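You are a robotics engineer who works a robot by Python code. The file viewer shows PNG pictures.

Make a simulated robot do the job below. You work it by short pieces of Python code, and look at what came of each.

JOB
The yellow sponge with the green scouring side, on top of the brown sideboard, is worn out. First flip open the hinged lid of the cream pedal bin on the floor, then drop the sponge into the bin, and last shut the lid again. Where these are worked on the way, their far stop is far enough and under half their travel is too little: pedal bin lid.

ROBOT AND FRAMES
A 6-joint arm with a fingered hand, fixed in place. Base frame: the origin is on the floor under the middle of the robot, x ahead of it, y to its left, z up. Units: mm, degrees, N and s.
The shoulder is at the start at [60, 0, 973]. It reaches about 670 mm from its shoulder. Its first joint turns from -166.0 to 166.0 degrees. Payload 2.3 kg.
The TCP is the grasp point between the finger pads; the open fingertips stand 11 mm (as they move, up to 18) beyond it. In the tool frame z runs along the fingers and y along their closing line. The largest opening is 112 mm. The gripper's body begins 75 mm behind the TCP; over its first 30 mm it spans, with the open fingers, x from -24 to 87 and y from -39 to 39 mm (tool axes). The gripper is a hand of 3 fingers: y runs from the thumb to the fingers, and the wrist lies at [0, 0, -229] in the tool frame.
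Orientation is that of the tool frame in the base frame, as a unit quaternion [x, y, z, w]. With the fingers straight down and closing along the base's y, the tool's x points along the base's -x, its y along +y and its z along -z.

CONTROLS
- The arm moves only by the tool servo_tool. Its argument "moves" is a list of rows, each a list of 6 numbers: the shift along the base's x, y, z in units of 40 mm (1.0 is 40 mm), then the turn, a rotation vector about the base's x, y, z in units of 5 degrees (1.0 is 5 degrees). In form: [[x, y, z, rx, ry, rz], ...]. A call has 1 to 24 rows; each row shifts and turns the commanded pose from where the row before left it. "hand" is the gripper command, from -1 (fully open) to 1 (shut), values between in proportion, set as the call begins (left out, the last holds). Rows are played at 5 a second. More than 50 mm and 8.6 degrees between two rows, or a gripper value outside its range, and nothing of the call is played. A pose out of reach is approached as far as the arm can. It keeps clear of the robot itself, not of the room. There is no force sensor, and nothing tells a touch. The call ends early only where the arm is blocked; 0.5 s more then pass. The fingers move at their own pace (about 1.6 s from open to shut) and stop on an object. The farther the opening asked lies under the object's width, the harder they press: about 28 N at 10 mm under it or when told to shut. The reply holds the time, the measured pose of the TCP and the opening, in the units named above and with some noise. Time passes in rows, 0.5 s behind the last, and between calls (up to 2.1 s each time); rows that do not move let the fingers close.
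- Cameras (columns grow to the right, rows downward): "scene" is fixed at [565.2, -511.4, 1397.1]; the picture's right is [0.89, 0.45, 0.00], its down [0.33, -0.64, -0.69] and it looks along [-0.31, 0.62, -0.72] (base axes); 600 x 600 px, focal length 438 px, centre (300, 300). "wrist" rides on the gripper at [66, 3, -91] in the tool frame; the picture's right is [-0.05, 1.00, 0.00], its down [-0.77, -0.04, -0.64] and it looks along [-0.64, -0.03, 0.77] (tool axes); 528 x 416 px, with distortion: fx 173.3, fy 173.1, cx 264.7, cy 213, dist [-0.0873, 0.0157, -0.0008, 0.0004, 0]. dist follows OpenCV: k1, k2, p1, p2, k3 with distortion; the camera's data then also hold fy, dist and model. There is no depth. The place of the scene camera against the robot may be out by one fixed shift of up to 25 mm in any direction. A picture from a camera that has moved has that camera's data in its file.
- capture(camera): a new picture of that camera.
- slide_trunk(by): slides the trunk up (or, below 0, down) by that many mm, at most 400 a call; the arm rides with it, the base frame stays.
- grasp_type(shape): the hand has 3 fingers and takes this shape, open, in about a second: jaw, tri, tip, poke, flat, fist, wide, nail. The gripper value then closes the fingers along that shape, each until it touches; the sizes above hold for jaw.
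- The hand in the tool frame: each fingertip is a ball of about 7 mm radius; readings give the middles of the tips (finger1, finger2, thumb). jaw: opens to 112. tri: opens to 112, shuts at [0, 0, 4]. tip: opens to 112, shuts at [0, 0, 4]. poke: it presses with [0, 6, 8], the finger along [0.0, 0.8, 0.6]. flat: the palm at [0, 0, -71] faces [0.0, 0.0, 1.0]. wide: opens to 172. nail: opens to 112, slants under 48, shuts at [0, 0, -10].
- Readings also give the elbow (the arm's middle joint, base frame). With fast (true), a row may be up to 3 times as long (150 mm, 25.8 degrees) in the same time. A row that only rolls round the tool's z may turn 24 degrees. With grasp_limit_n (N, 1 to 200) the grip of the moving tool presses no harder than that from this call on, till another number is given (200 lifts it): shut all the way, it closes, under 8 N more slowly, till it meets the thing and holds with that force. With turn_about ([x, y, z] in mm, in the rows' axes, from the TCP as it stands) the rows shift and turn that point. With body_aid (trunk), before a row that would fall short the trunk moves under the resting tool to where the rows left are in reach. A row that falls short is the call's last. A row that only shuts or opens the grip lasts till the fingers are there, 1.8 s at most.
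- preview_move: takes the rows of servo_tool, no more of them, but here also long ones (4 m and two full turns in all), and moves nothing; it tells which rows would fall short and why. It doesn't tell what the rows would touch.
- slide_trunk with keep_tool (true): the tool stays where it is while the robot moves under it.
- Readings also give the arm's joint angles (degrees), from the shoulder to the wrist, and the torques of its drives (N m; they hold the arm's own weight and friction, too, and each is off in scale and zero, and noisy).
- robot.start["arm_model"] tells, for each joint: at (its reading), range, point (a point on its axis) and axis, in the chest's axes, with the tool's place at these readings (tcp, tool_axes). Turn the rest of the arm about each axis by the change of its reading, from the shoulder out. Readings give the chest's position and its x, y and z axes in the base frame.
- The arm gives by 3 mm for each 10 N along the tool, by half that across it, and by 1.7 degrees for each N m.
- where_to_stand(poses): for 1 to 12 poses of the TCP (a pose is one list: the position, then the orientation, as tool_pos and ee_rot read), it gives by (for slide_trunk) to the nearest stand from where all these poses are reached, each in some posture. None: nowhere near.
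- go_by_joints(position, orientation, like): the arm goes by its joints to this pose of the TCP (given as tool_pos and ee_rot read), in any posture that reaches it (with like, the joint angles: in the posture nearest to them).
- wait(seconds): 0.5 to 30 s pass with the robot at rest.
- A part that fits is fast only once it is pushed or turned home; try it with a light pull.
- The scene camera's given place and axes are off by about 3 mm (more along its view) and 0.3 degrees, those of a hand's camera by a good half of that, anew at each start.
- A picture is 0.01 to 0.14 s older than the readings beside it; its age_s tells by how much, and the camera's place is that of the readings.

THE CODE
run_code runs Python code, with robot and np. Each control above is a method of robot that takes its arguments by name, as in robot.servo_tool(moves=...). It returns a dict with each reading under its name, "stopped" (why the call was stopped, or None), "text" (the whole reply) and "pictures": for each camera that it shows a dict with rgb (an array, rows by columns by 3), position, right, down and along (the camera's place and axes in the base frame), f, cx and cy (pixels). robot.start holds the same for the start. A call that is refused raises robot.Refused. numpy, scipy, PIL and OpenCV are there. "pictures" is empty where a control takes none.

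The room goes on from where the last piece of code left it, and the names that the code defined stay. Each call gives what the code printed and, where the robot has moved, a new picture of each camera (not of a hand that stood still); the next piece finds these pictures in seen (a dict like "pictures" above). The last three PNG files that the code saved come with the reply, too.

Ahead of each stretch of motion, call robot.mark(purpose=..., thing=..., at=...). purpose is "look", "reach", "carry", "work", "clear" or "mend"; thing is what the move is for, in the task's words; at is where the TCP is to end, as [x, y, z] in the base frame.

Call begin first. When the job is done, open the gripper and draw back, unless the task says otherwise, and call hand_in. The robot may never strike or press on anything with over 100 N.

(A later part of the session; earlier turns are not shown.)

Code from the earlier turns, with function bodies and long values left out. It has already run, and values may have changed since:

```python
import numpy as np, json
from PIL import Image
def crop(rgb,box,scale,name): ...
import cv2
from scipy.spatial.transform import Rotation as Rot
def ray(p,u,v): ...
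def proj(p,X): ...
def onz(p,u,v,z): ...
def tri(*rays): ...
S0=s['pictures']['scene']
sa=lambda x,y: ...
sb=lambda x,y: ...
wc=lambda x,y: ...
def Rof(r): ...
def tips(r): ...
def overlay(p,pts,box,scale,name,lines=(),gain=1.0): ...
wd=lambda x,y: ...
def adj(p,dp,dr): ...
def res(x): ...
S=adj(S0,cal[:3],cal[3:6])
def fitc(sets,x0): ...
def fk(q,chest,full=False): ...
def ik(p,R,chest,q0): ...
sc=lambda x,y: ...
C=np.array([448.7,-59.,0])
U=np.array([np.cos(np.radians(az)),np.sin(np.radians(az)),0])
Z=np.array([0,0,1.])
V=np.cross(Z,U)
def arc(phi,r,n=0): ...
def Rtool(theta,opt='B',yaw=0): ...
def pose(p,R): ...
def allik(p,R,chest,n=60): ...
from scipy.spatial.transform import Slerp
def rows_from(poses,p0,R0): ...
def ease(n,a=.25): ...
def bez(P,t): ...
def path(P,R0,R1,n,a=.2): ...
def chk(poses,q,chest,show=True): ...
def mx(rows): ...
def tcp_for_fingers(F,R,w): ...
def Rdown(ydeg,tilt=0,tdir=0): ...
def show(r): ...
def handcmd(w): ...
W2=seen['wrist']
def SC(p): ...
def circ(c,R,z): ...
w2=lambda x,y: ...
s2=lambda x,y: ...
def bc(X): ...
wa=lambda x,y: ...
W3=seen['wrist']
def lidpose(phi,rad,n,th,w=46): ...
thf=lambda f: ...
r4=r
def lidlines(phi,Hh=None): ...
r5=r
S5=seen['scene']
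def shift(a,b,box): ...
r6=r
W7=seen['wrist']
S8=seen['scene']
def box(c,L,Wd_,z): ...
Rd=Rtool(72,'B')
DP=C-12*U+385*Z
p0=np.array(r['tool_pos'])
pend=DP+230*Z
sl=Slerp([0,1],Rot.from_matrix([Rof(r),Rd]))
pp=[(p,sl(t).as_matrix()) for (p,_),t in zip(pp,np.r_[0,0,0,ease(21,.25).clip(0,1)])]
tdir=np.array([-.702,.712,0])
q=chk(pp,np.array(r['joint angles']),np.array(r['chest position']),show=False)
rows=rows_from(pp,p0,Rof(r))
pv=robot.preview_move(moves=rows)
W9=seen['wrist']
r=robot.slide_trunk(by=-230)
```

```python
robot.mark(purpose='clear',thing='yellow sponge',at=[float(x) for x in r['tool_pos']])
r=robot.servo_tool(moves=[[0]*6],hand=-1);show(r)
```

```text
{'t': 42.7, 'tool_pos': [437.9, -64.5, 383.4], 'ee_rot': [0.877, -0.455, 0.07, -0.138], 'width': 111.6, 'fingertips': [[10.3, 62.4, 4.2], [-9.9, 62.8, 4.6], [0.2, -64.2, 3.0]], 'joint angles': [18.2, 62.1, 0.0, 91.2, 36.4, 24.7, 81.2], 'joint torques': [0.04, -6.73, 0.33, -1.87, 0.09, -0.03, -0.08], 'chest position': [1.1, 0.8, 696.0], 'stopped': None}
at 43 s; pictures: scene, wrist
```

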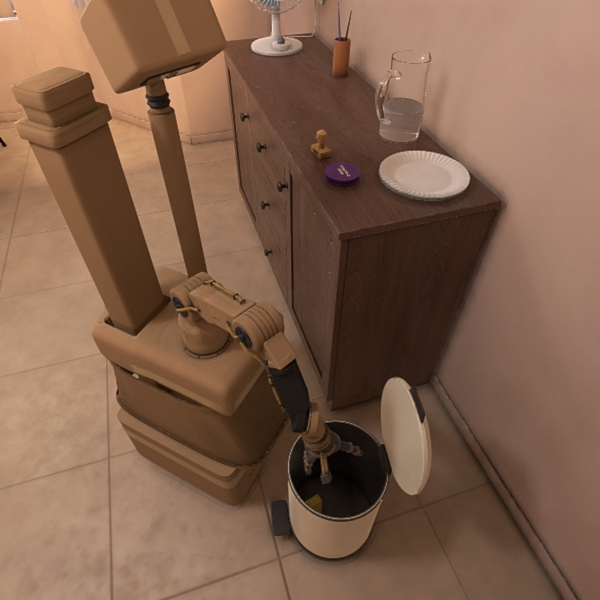

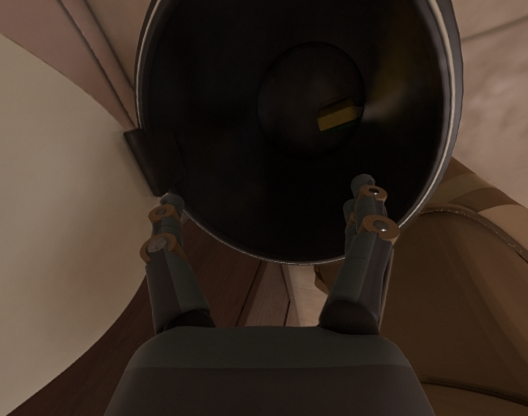

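```python
r10=r;W10=seen['wrist'];S10=seen['scene']
overlay(W9,[],(60,110,170,220),9,'a.png',gain=2.2)
overlay(SC(S10),[],(385,365,445,435),14,'b.png',gain=1.6)
overlay(W7,[],(235,105,305,220),9,'c.png',gain=2.2)
print('rim',shift(S5,S10,(280,500,370,530)),'lid',shift(S8,S10,(375,370,440,500)))
```

```text
rim (0.18, 0.05, 0.985) lid (0.12, -0.18, 0.977)
at 43 s; pictures: a.png, b.png, c.png
```

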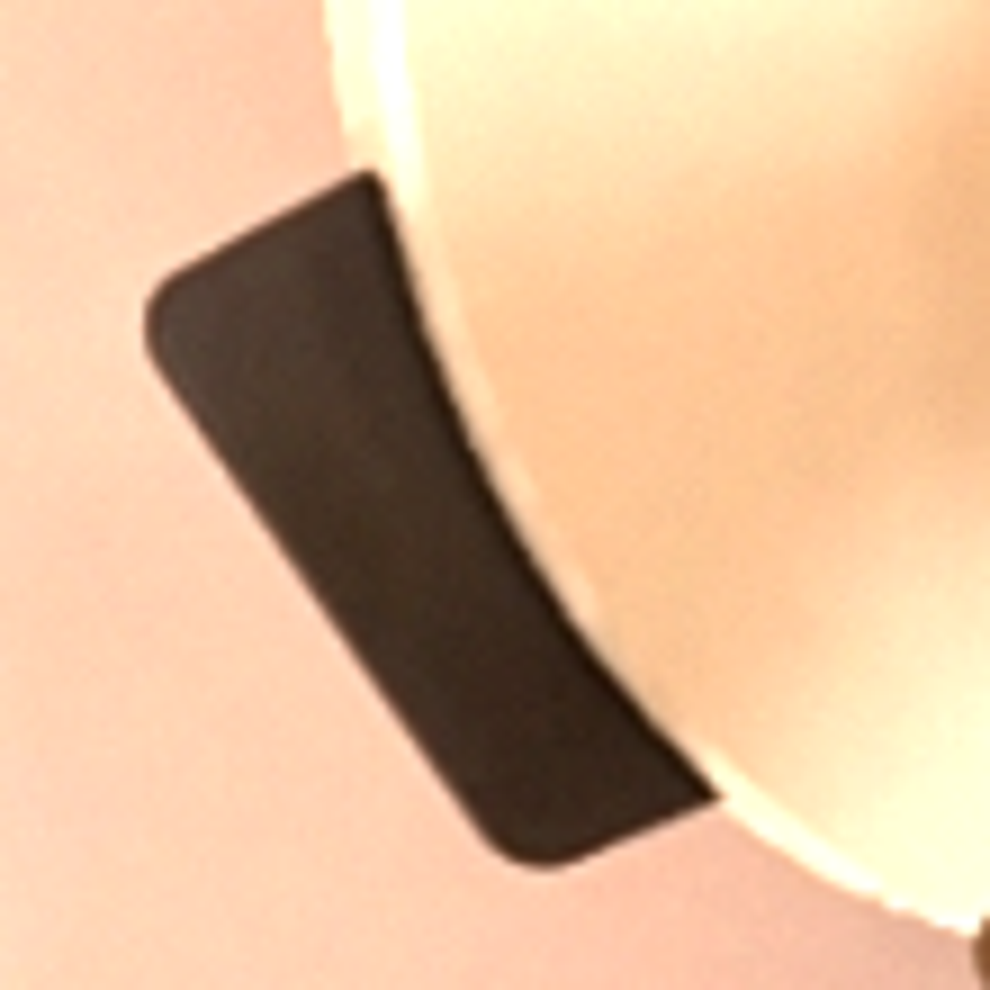

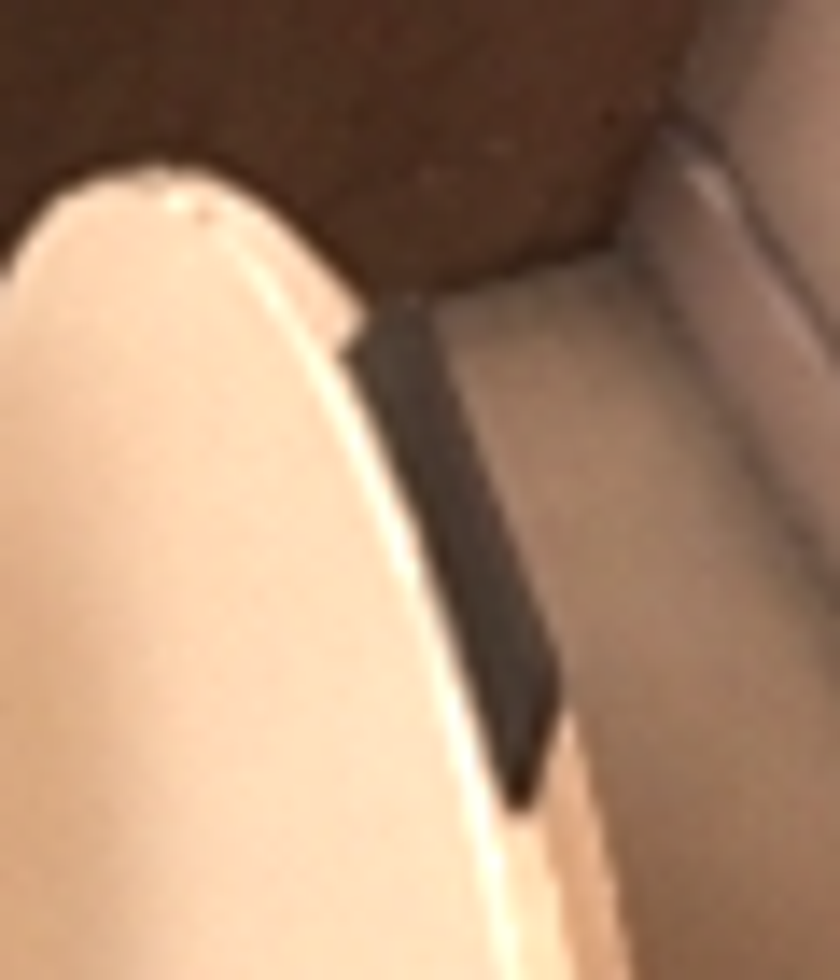

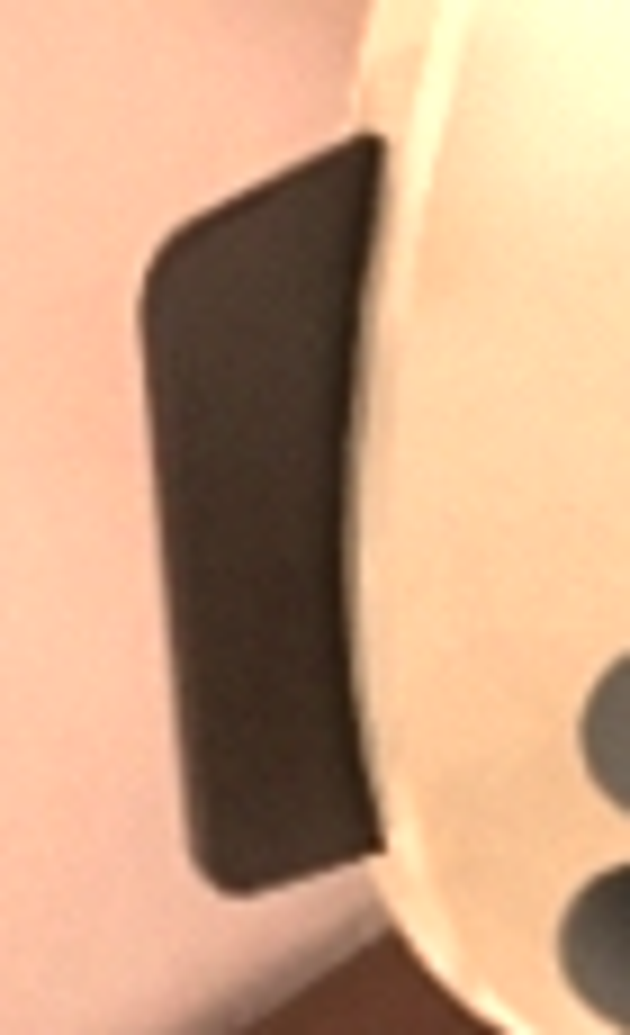

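```python
w9=lambda x,y:(60+x/9-.5,110+y/9-.5);s10=lambda x,y:(385+x/14-.5,365+y/14-.5);w7=lambda x,y:(235+x/9-.5,105+y/9-.5)
for nm,a,b,c in(('root R',w9(372,170),s10(517,812),w7(372,132)),('root L',w9(720,798),s10(340,355),w7(385,850)),('out R',w9(122,308),s10(565,668),w7(135,252)),('out L',w9(522,888),s10(425,285),w7(197,910))):
    X,e=tri(ray(W9,*a),ray(S,*b),ray(W7,*c));X2,e2=tri(ray(W9,*a),ray(W7,*c));print(nm,bc(X),e,bc(X2),e2)
w3=lambda x,y:(255+x/8-.5,125+y/8-.5)
for nm,a,b in(('root R top',w3(160,112),w2(678,220)),('root L top',w3(168,855),w2(150,468))):
    X,e=tri(ray(W3,*a),ray(W2,*b));print(nm,bc(X),e)
for rr in(r4,r5,r6):print([bc(x) for x in tips(rr)[:2]])
```

```text
root R [146.  -39.2 592.8] [0.8, 0.9, 0.6] [147.8 -38.5 591.7] [0.4, 0.4]
root L [143.3  35.6 594.7] [0.9, 0.7, 0.4] [145.1  37.2 593.5] [0.5, 0.5]
out R [149.9 -33.  618.1] [0.4, 0.8, 0.7] [151.7 -33.  616.9] [0.3, 0.3]
out L [150.4  33.7 617.4] [1.3, 2.1, 0.9] [151.2  35.5 617.1] [0.1, 0.1]
root R top [-118.2  -39.1  355.9] [0.1, 0.1]
root L top [-118.1   37.3  355.7] [0.4, 0.4]
[array([ 72.1, -11.6, 601. ]), array([ 71.6,   7.9, 601.5])]
[array([133.5, -11.9, 612.6]), array([133.1,   7.6, 613. ])]
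[array([155. , -13.1, 609.1]), array([154.8,   8. , 609.1])]
at 43 s; pictures: none, as the robot has not moved
```

```python
H=C+126*U+350*Z
Wc_=40;Rh=Rtool(55,'B')
thumb_l=np.array([0,-(Wc_/2+7),3.3]);fing_l=np.array([0,Wc_/2+7,4.])
ph=arc(94,247,29)-Rh@thumb_l
print('hook tcp',bc(ph))
P=lambda u,z:C+u*U+z*Z
p0=np.array(r['tool_pos'])
uh=bc(ph)[0]
pp=path([p0,P(-5,500),P(40,660),P(uh+8,690),P(uh+2,640),ph],Rof(r),Rh,22,a=.3)
sl=Slerp([0,1],Rot.from_matrix([Rof(r),Rh]))
pp=[(p,sl(t).as_matrix()) for (p,_),t in zip(pp,np.r_[ease(15,.25).clip(0,1),[1]*7])]
for p,R in pp:
    t=bc(p+R@thumb_l);f=bc(p+R@fing_l)
    print(bc(p),'thumb',t[[0,2]],'to edge',round(np.hypot(t[0]-150,t[2]-617.5)-7),'fingers',f[[0,2]],'to face',round(126+(f[2]-350)*.07-f[0]-7))
q=chk(pp,np.array(r['joint angles']),np.array(r['chest position']),show=False)
rows=rows_from(pp,p0,Rof(r));print(mx(rows),q)
pv=robot.preview_move(moves=rows);print(pv['text'])
```

```text
hook tcp [148.1  -0.  581.6]
[-11.5   1.6 391.1] thumb [ 15.2 396.4] to edge 252 fingers [-35.9 378.9] to face 157
[-10.3   1.4 404.2] thumb [ 16.3 409.9] to edge 240 fingers [-34.5 391.7] to face 156
[ -8.    1.2 423. ] thumb [ 18.5 429.2] to edge 223 fingers [-32. 410.] to face 155
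[ -3.9   1.  447.5] thumb [ 22.4 454.4] to edge 200 fingers [-27.5 433.9] to face 152
[  2.9   0.7 477.3] thumb [ 29.1 484.8] to edge 173 fingers [-20.4 463.1] to face 147
[ 13.2   0.5 511.1] thumb [ 39.2 519.2] to edge 141 fingers [ -9.7 496.4] to face 139
[ 26.    0.4 543. ] thumb [ 51.8 551.7] to edge 111 fingers [  3.4 527.7] to face 128
[ 40.5   0.2 571.4] thumb [ 66.1 580.8] to edge 85 fingers [ 18.3 555.6] to face 115
[ 56.2   0.1 595.7] thumb [ 81.5 605.7] to edge 62 fingers [ 34.4 579.3] to face 101
[ 72.3   0.1 615.4] thumb [ 97.4 626. ] to edge 46 fingers [ 50.9 598.5] to face 85
[ 88.2   0.1 630.2] thumb [113.  641.4] to edge 37 fingers [ 67.2 612.7] to face 70
[103.2   0.  639.9] thumb [127.7 651.8] to edge 34 fingers [ 82.6 622. ] to face 55
[116.6   0.  644.8] thumb [140.9 657.1] to edge 34 fingers [ 96.4 626.5] to face 42
[128.   0. 645.] thumb [152.1 657.6] to edge 33 fingers [108.  626.4] to face 30
[136.9   0.  640.9] thumb [160.9 653.7] to edge 31 fingers [117.1 622.1] to face 21
[143.2   0.  632.9] thumb [167.2 645.7] to edge 26 fingers [123.4 614.1] to face 14
[146.9   0.  621.9] thumb [170.9 634.7] to edge 20 fingers [127.1 603.1] to face 10
[148.4   0.  610.5] thumb [172.4 623.3] to edge 16 fingers [128.5 591.8] to face 7
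[148.7   0.  600.2] thumb [172.7 613. ] to edge 16 fingers [128.8 581.4] to face 6
[148.5   0.  591.7] thumb [172.5 604.4] to edge 19 fingers [128.7 572.9] to face 6
[148.3   0.  585.4] thumb [172.3 598.2] to edge 23 fingers [128.5 566.6] to face 6
[148.1  -0.  581.6] thumb [172.2 594.4] to edge 25 fingers [128.3 562.8] to face 6
(np.float64(35.4), np.float64(1.4)) [  7.   50.5   0.   60.8  18.1  53.5 105.7]
every row is in reach
fingertips at the last pose, as now bent (base frame): [[534.0, -11.0, 541.0], [523.0, 6.0, 541.0], [613.0, 56.0, 615.0]]
at 43 s; pictures: scene, wrist
```

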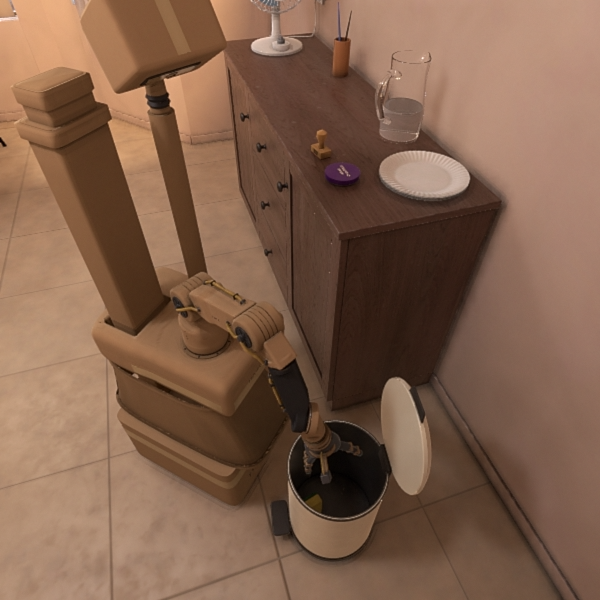

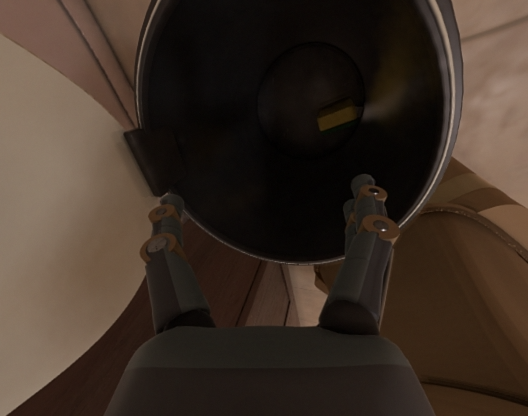

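```python
robot.mark(purpose='reach',thing='pedal bin lid',at=[float(x) for x in ph])
r=robot.servo_tool(moves=rows,hand=handcmd(Wc_+2));show(r);print([bc(x) for x in tips(r)])
```

```text
{'t': 48.0, 'tool_pos': [568.8, 25.7, 581.1], 'ee_rot': [0.847, -0.438, 0.14, -0.267], 'width': 42.4, 'fingertips': [[9.4, 28.3, 4.4], [-10.4, 27.2, 4.1], [-0.9, -28.4, 2.7]], 'joint angles': [7.1, 51.2, 0.0, 59.6, 17.8, 54.2, 105.4], 'joint torques': [0.32, -7.37, 0.33, -2.83, 0.28, -0.18, -0.12], 'chest position': [1.2, 1.0, 696.0], 'stopped': None}
[array([126.4,  -9.1, 561.3]), array([127. ,  10.7, 562.1]), array([171.7,   1.6, 595.2])]
at 48 s; pictures: scene, wrist
```

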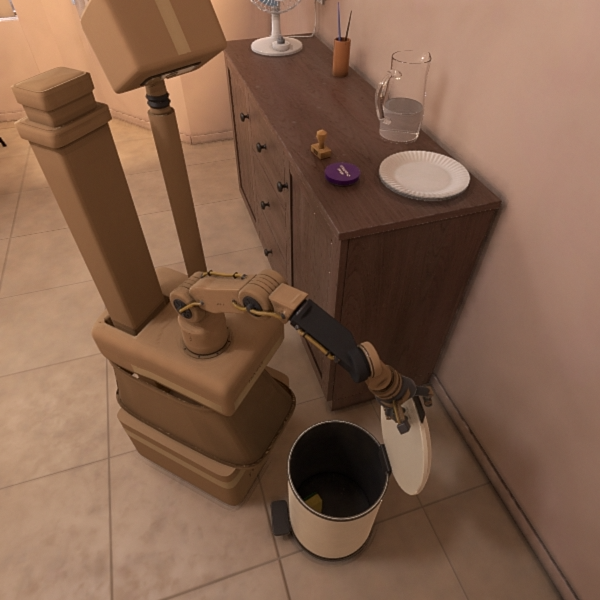

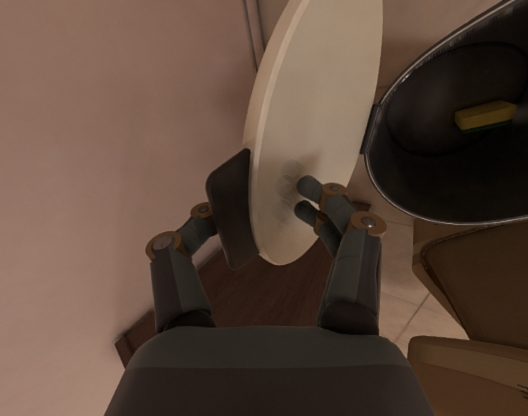

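```python
ftl=np.array(r['fingertips']);fl=ftl[:2].mean(0)*[0,1,1];tl=ftl[2]
def polar(X):d=X-H;return np.degrees(np.arctan2(d@Z,-d@U)),np.hypot(d@Z,d@U)
p0=np.array(r['tool_pos']);psi0,rho0=polar(p0+Rof(r)@fl);print(psi0,rho0)
n=24;t=(np.arange(n)+.5)/n;v=np.minimum(1,np.minimum(t/.2,(1-t)/.35)+.12);sN=np.cumsum(v)/v.sum()
pp=[]
for psi in psi0+(-2.6-psi0)*sN:
    th=26+(55-26)*np.clip(psi/psi0,0,1)
    rho=np.interp(psi,[-5,18,30,45,65,psi0],[262,262,257,245,228,rho0])
    R=Rtool(th,'B');p=arc(psi,rho)-1*V-R@fl;pp.append((p,R))
    print(round(psi,1),round(rho),round(th),'thumb',np.round(polar(p+R@tl),1),'fing',bc(p+R@fl))
rows=rows_from(pp,p0,Rof(r));print(mx(rows))
pv=robot.preview_move(moves=rows);print(pv['text'])
```

```text
90.18926574883577 211.6713373970422
89.1 212 55 thumb [ 99.6 249.6] fing [122.6  -1.  562.4]
87.0 214 54 thumb [ 97.6 250. ] fing [114.7  -1.  563.5]
83.8 216 53 thumb [ 94.7 250.5] fing [102.8  -1.  564.5]
79.7 219 52 thumb [ 90.9 251.1] fing [ 86.8  -1.  564.9]
74.7 222 50 thumb [ 86.3 251.7] fing [ 67.7  -1.  563.9]
69.8 225 48 thumb [ 81.7 252.1] fing [ 48.5  -1.  561.1]
64.9 228 47 thumb [ 77.  252.5] fing [ 29.4  -1.  556.6]
60.0 232 45 thumb [ 72.3 253.8] fing [  9.9  -1.  551.2]
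55.1 236 44 thumb [ 67.5 255. ] fing [ -9.2  -1.  543.9]
50.2 241 42 thumb [ 62.7 256. ] fing [-28.   -1.  534.8]
45.3 245 41 thumb [ 57.8 257.1] fing [-46.2  -1.  523.9]
40.4 249 39 thumb [ 53.  257.8] fing [-63.4  -1.  511.1]
35.5 253 37 thumb [ 48.  258.5] fing [-79.7  -1.  496.6]
30.6 257 36 thumb [ 43.1 259.1] fing [-94.9  -1.  480.5]
25.7 259 34 thumb [ 38.1 258. ] fing [-107.3   -1.   462.1]
20.7 261 33 thumb [ 33.2 256.8] fing [-117.9   -1.   442.4]
15.8 262 31 thumb [ 28.2 254.6] fing [-126.1   -1.   421.5]
11.5 262 30 thumb [ 23.8 251.7] fing [-130.8   -1.   402. ]
7.6 262 28 thumb [ 19.9 249.2] fing [-133.7   -1.   384.9]
4.4 262 27 thumb [ 16.6 247.1] fing [-135.2   -1.   370.2]
1.8 262 27 thumb [ 13.9 245.4] fing [-135.9   -1.   358.2]
-0.3 262 26 thumb [ 11.8 244. ] fing [-136.    -1.   348.8]
-1.7 262 26 thumb [ 10.3 242.6] fing [-135.9   -1.   342.1]
-2.6 262 26 thumb [  9.3 241.7] fing [-135.7   -1.   338.1]
(np.float64(22.4), np.float64(1.6))
every row is in reach
fingertips at the last pose, as now bent (base frame): [[344.0, -146.0, 338.0], [333.0, -129.0, 339.0], [358.0, -124.0, 389.0]]
at 48 s; pictures: scene, wrist
```

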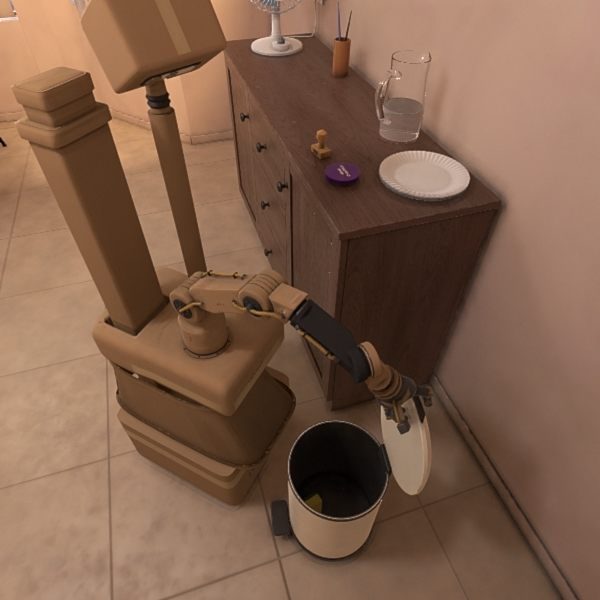

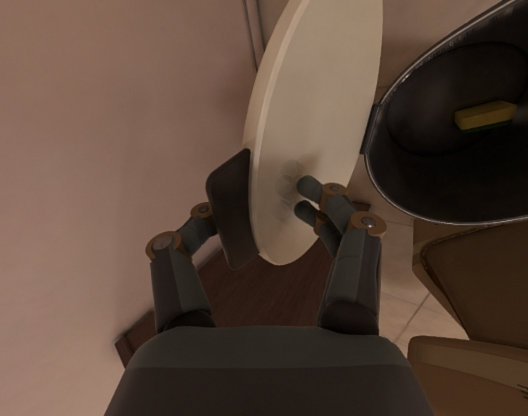

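```python
robot.mark(purpose='work',thing='pedal bin lid',at=[float(x) for x in pp[-1][0]])
r=robot.servo_tool(moves=rows);show(r);print([bc(x) for x in tips(r)])
```

```text
{'t': 53.1, 'tool_pos': [345.2, -134.9, 365.7], 'ee_rot': [0.751, -0.392, 0.243, -0.473], 'width': 42.4, 'fingertips': [[9.4, 28.3, 4.4], [-10.2, 27.0, 5.5], [-0.9, -28.4, 2.7]], 'joint angles': [64.9, 88.3, 0.0, 86.6, 55.8, 77.0, -15.8], 'joint torques': [0.01, -6.57, 0.35, -0.62, 0.12, 0.37, -0.13], 'chest position': [0.7, 0.4, 696.1], 'stopped': None}
[array([-136.6,  -12.1,  338.2]), array([-135.1,    7.5,  339.1]), array([-113.5,   -2. ,  390.1])]
at 53 s; pictures: scene, wrist
```

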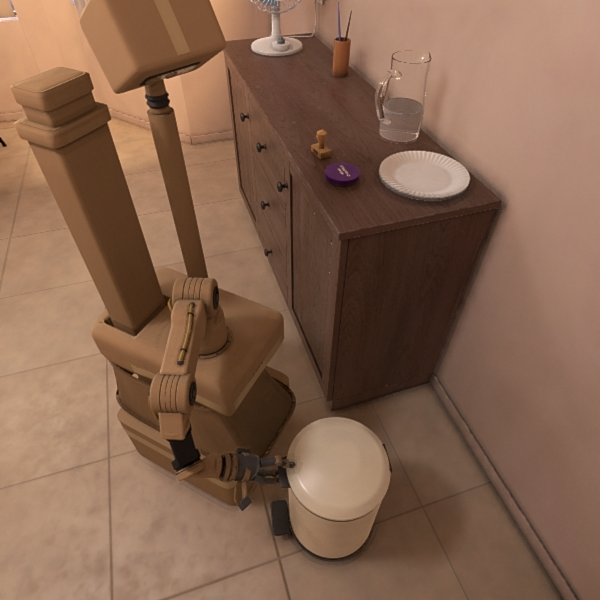

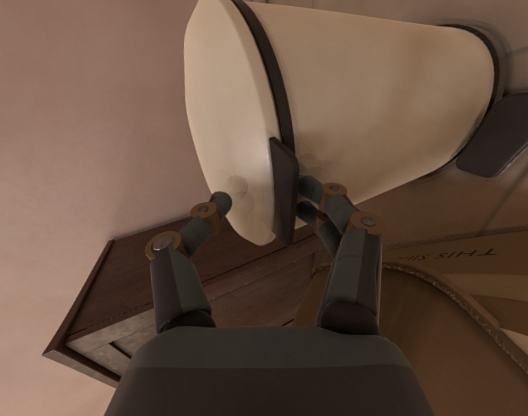

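```python
p0=np.array(r['tool_pos']);R0=Rof(r)
pe=p0-65*U-30*V+150*Z
pp=path([p0,p0-60*U-3*Z,p0-72*U-15*V+40*Z,pe],R0,R0,12,a=.3)
rows=rows_from(pp,p0,R0);print(mx(rows))
pv=robot.preview_move(moves=rows);print(pv['text'])
if 'every row is in reach' in pv['text']:
    robot.mark(purpose='clear',thing='pedal bin lid',at=[float(x) for x in pe])
    r=robot.servo_tool(moves=rows,hand=-1);show(r)
```

```text
(np.float64(25.9), np.float64(0.0))
every row is in reach
fingertips at the last pose, as now bent (base frame): [[308.0, -208.0, 488.0], [297.0, -190.0, 488.0], [322.0, -186.0, 539.0]]
{'t': 56.0, 'tool_pos': [309.0, -196.3, 516.2], 'ee_rot': [0.752, -0.391, 0.244, -0.472], 'width': 111.7, 'fingertips': [[10.2, 63.2, 4.2], [-10.2, 63.4, 4.0], [0.5, -63.1, 3.3]], 'joint angles': [75.5, 57.2, 0.0, 97.6, 34.3, 89.2, -1.6], 'joint torques': [-0.19, -5.8, 0.29, -1.69, 0.2, 0.52, -0.09], 'chest position': [0.6, 0.3, 696.0], 'stopped': None}
at 56 s; pictures: scene, wrist
```

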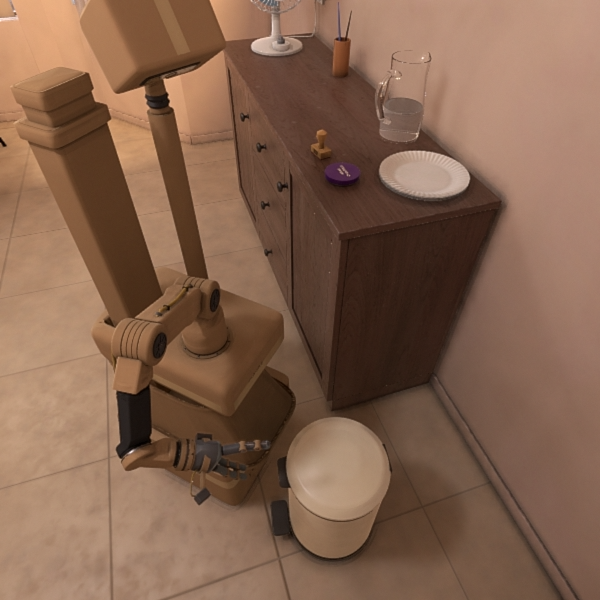

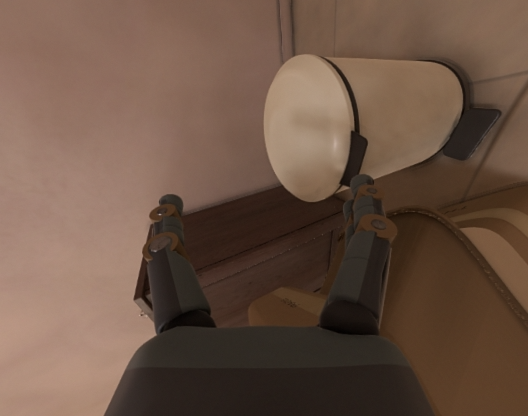

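```python
SE=seen['scene']
for nm,b in(('lid',(283,412,398,525)),('foot',(290,530,380,570)),('tin',(322,160,364,183)),('plate',(372,145,475,205)),('stamp',(305,125,338,162)),('jug',(370,45,436,145))):print(nm,shift(S0,SE,b))
Image.fromarray(np.hstack([cv2.resize(p['rgb'][400:570,260:410],None,fx=3.4,fy=3.4,interpolation=cv2.INTER_CUBIC) for p in(S0,SE)])).save('a.png')
```

```text
lid (0.71, 0.29, 0.956)
foot (0.09, 0.08, 0.989)
tin (-0.13, -0.19, 0.98)
plate (0.23, -0.18, 0.98)
stamp (-0.06, -0.01, 0.985)
jug (-0.01, 0.04, 0.992)
at 56 s; pictures: a.png
```

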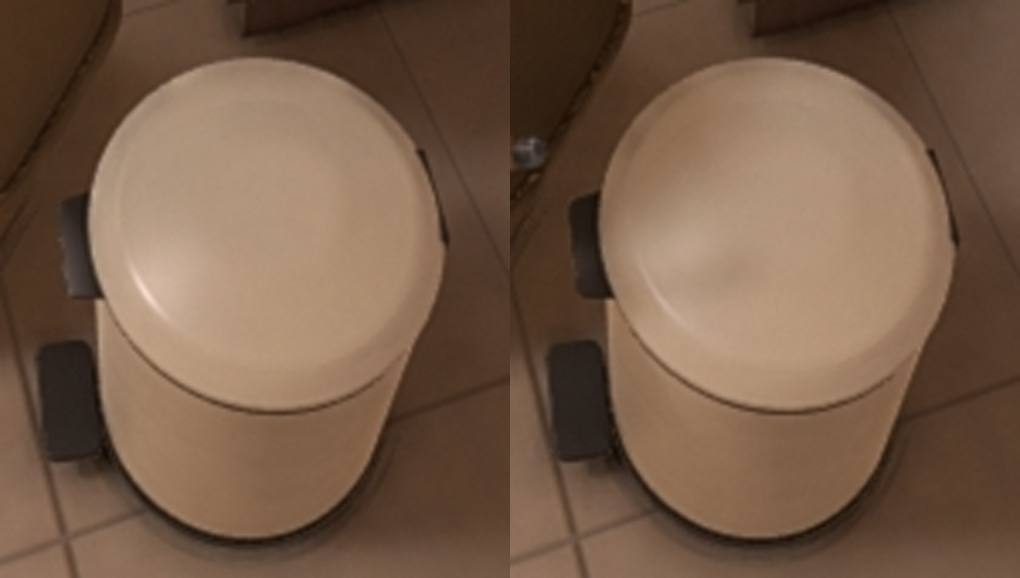

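Request:
hand_in()

```text
Handed in.
```

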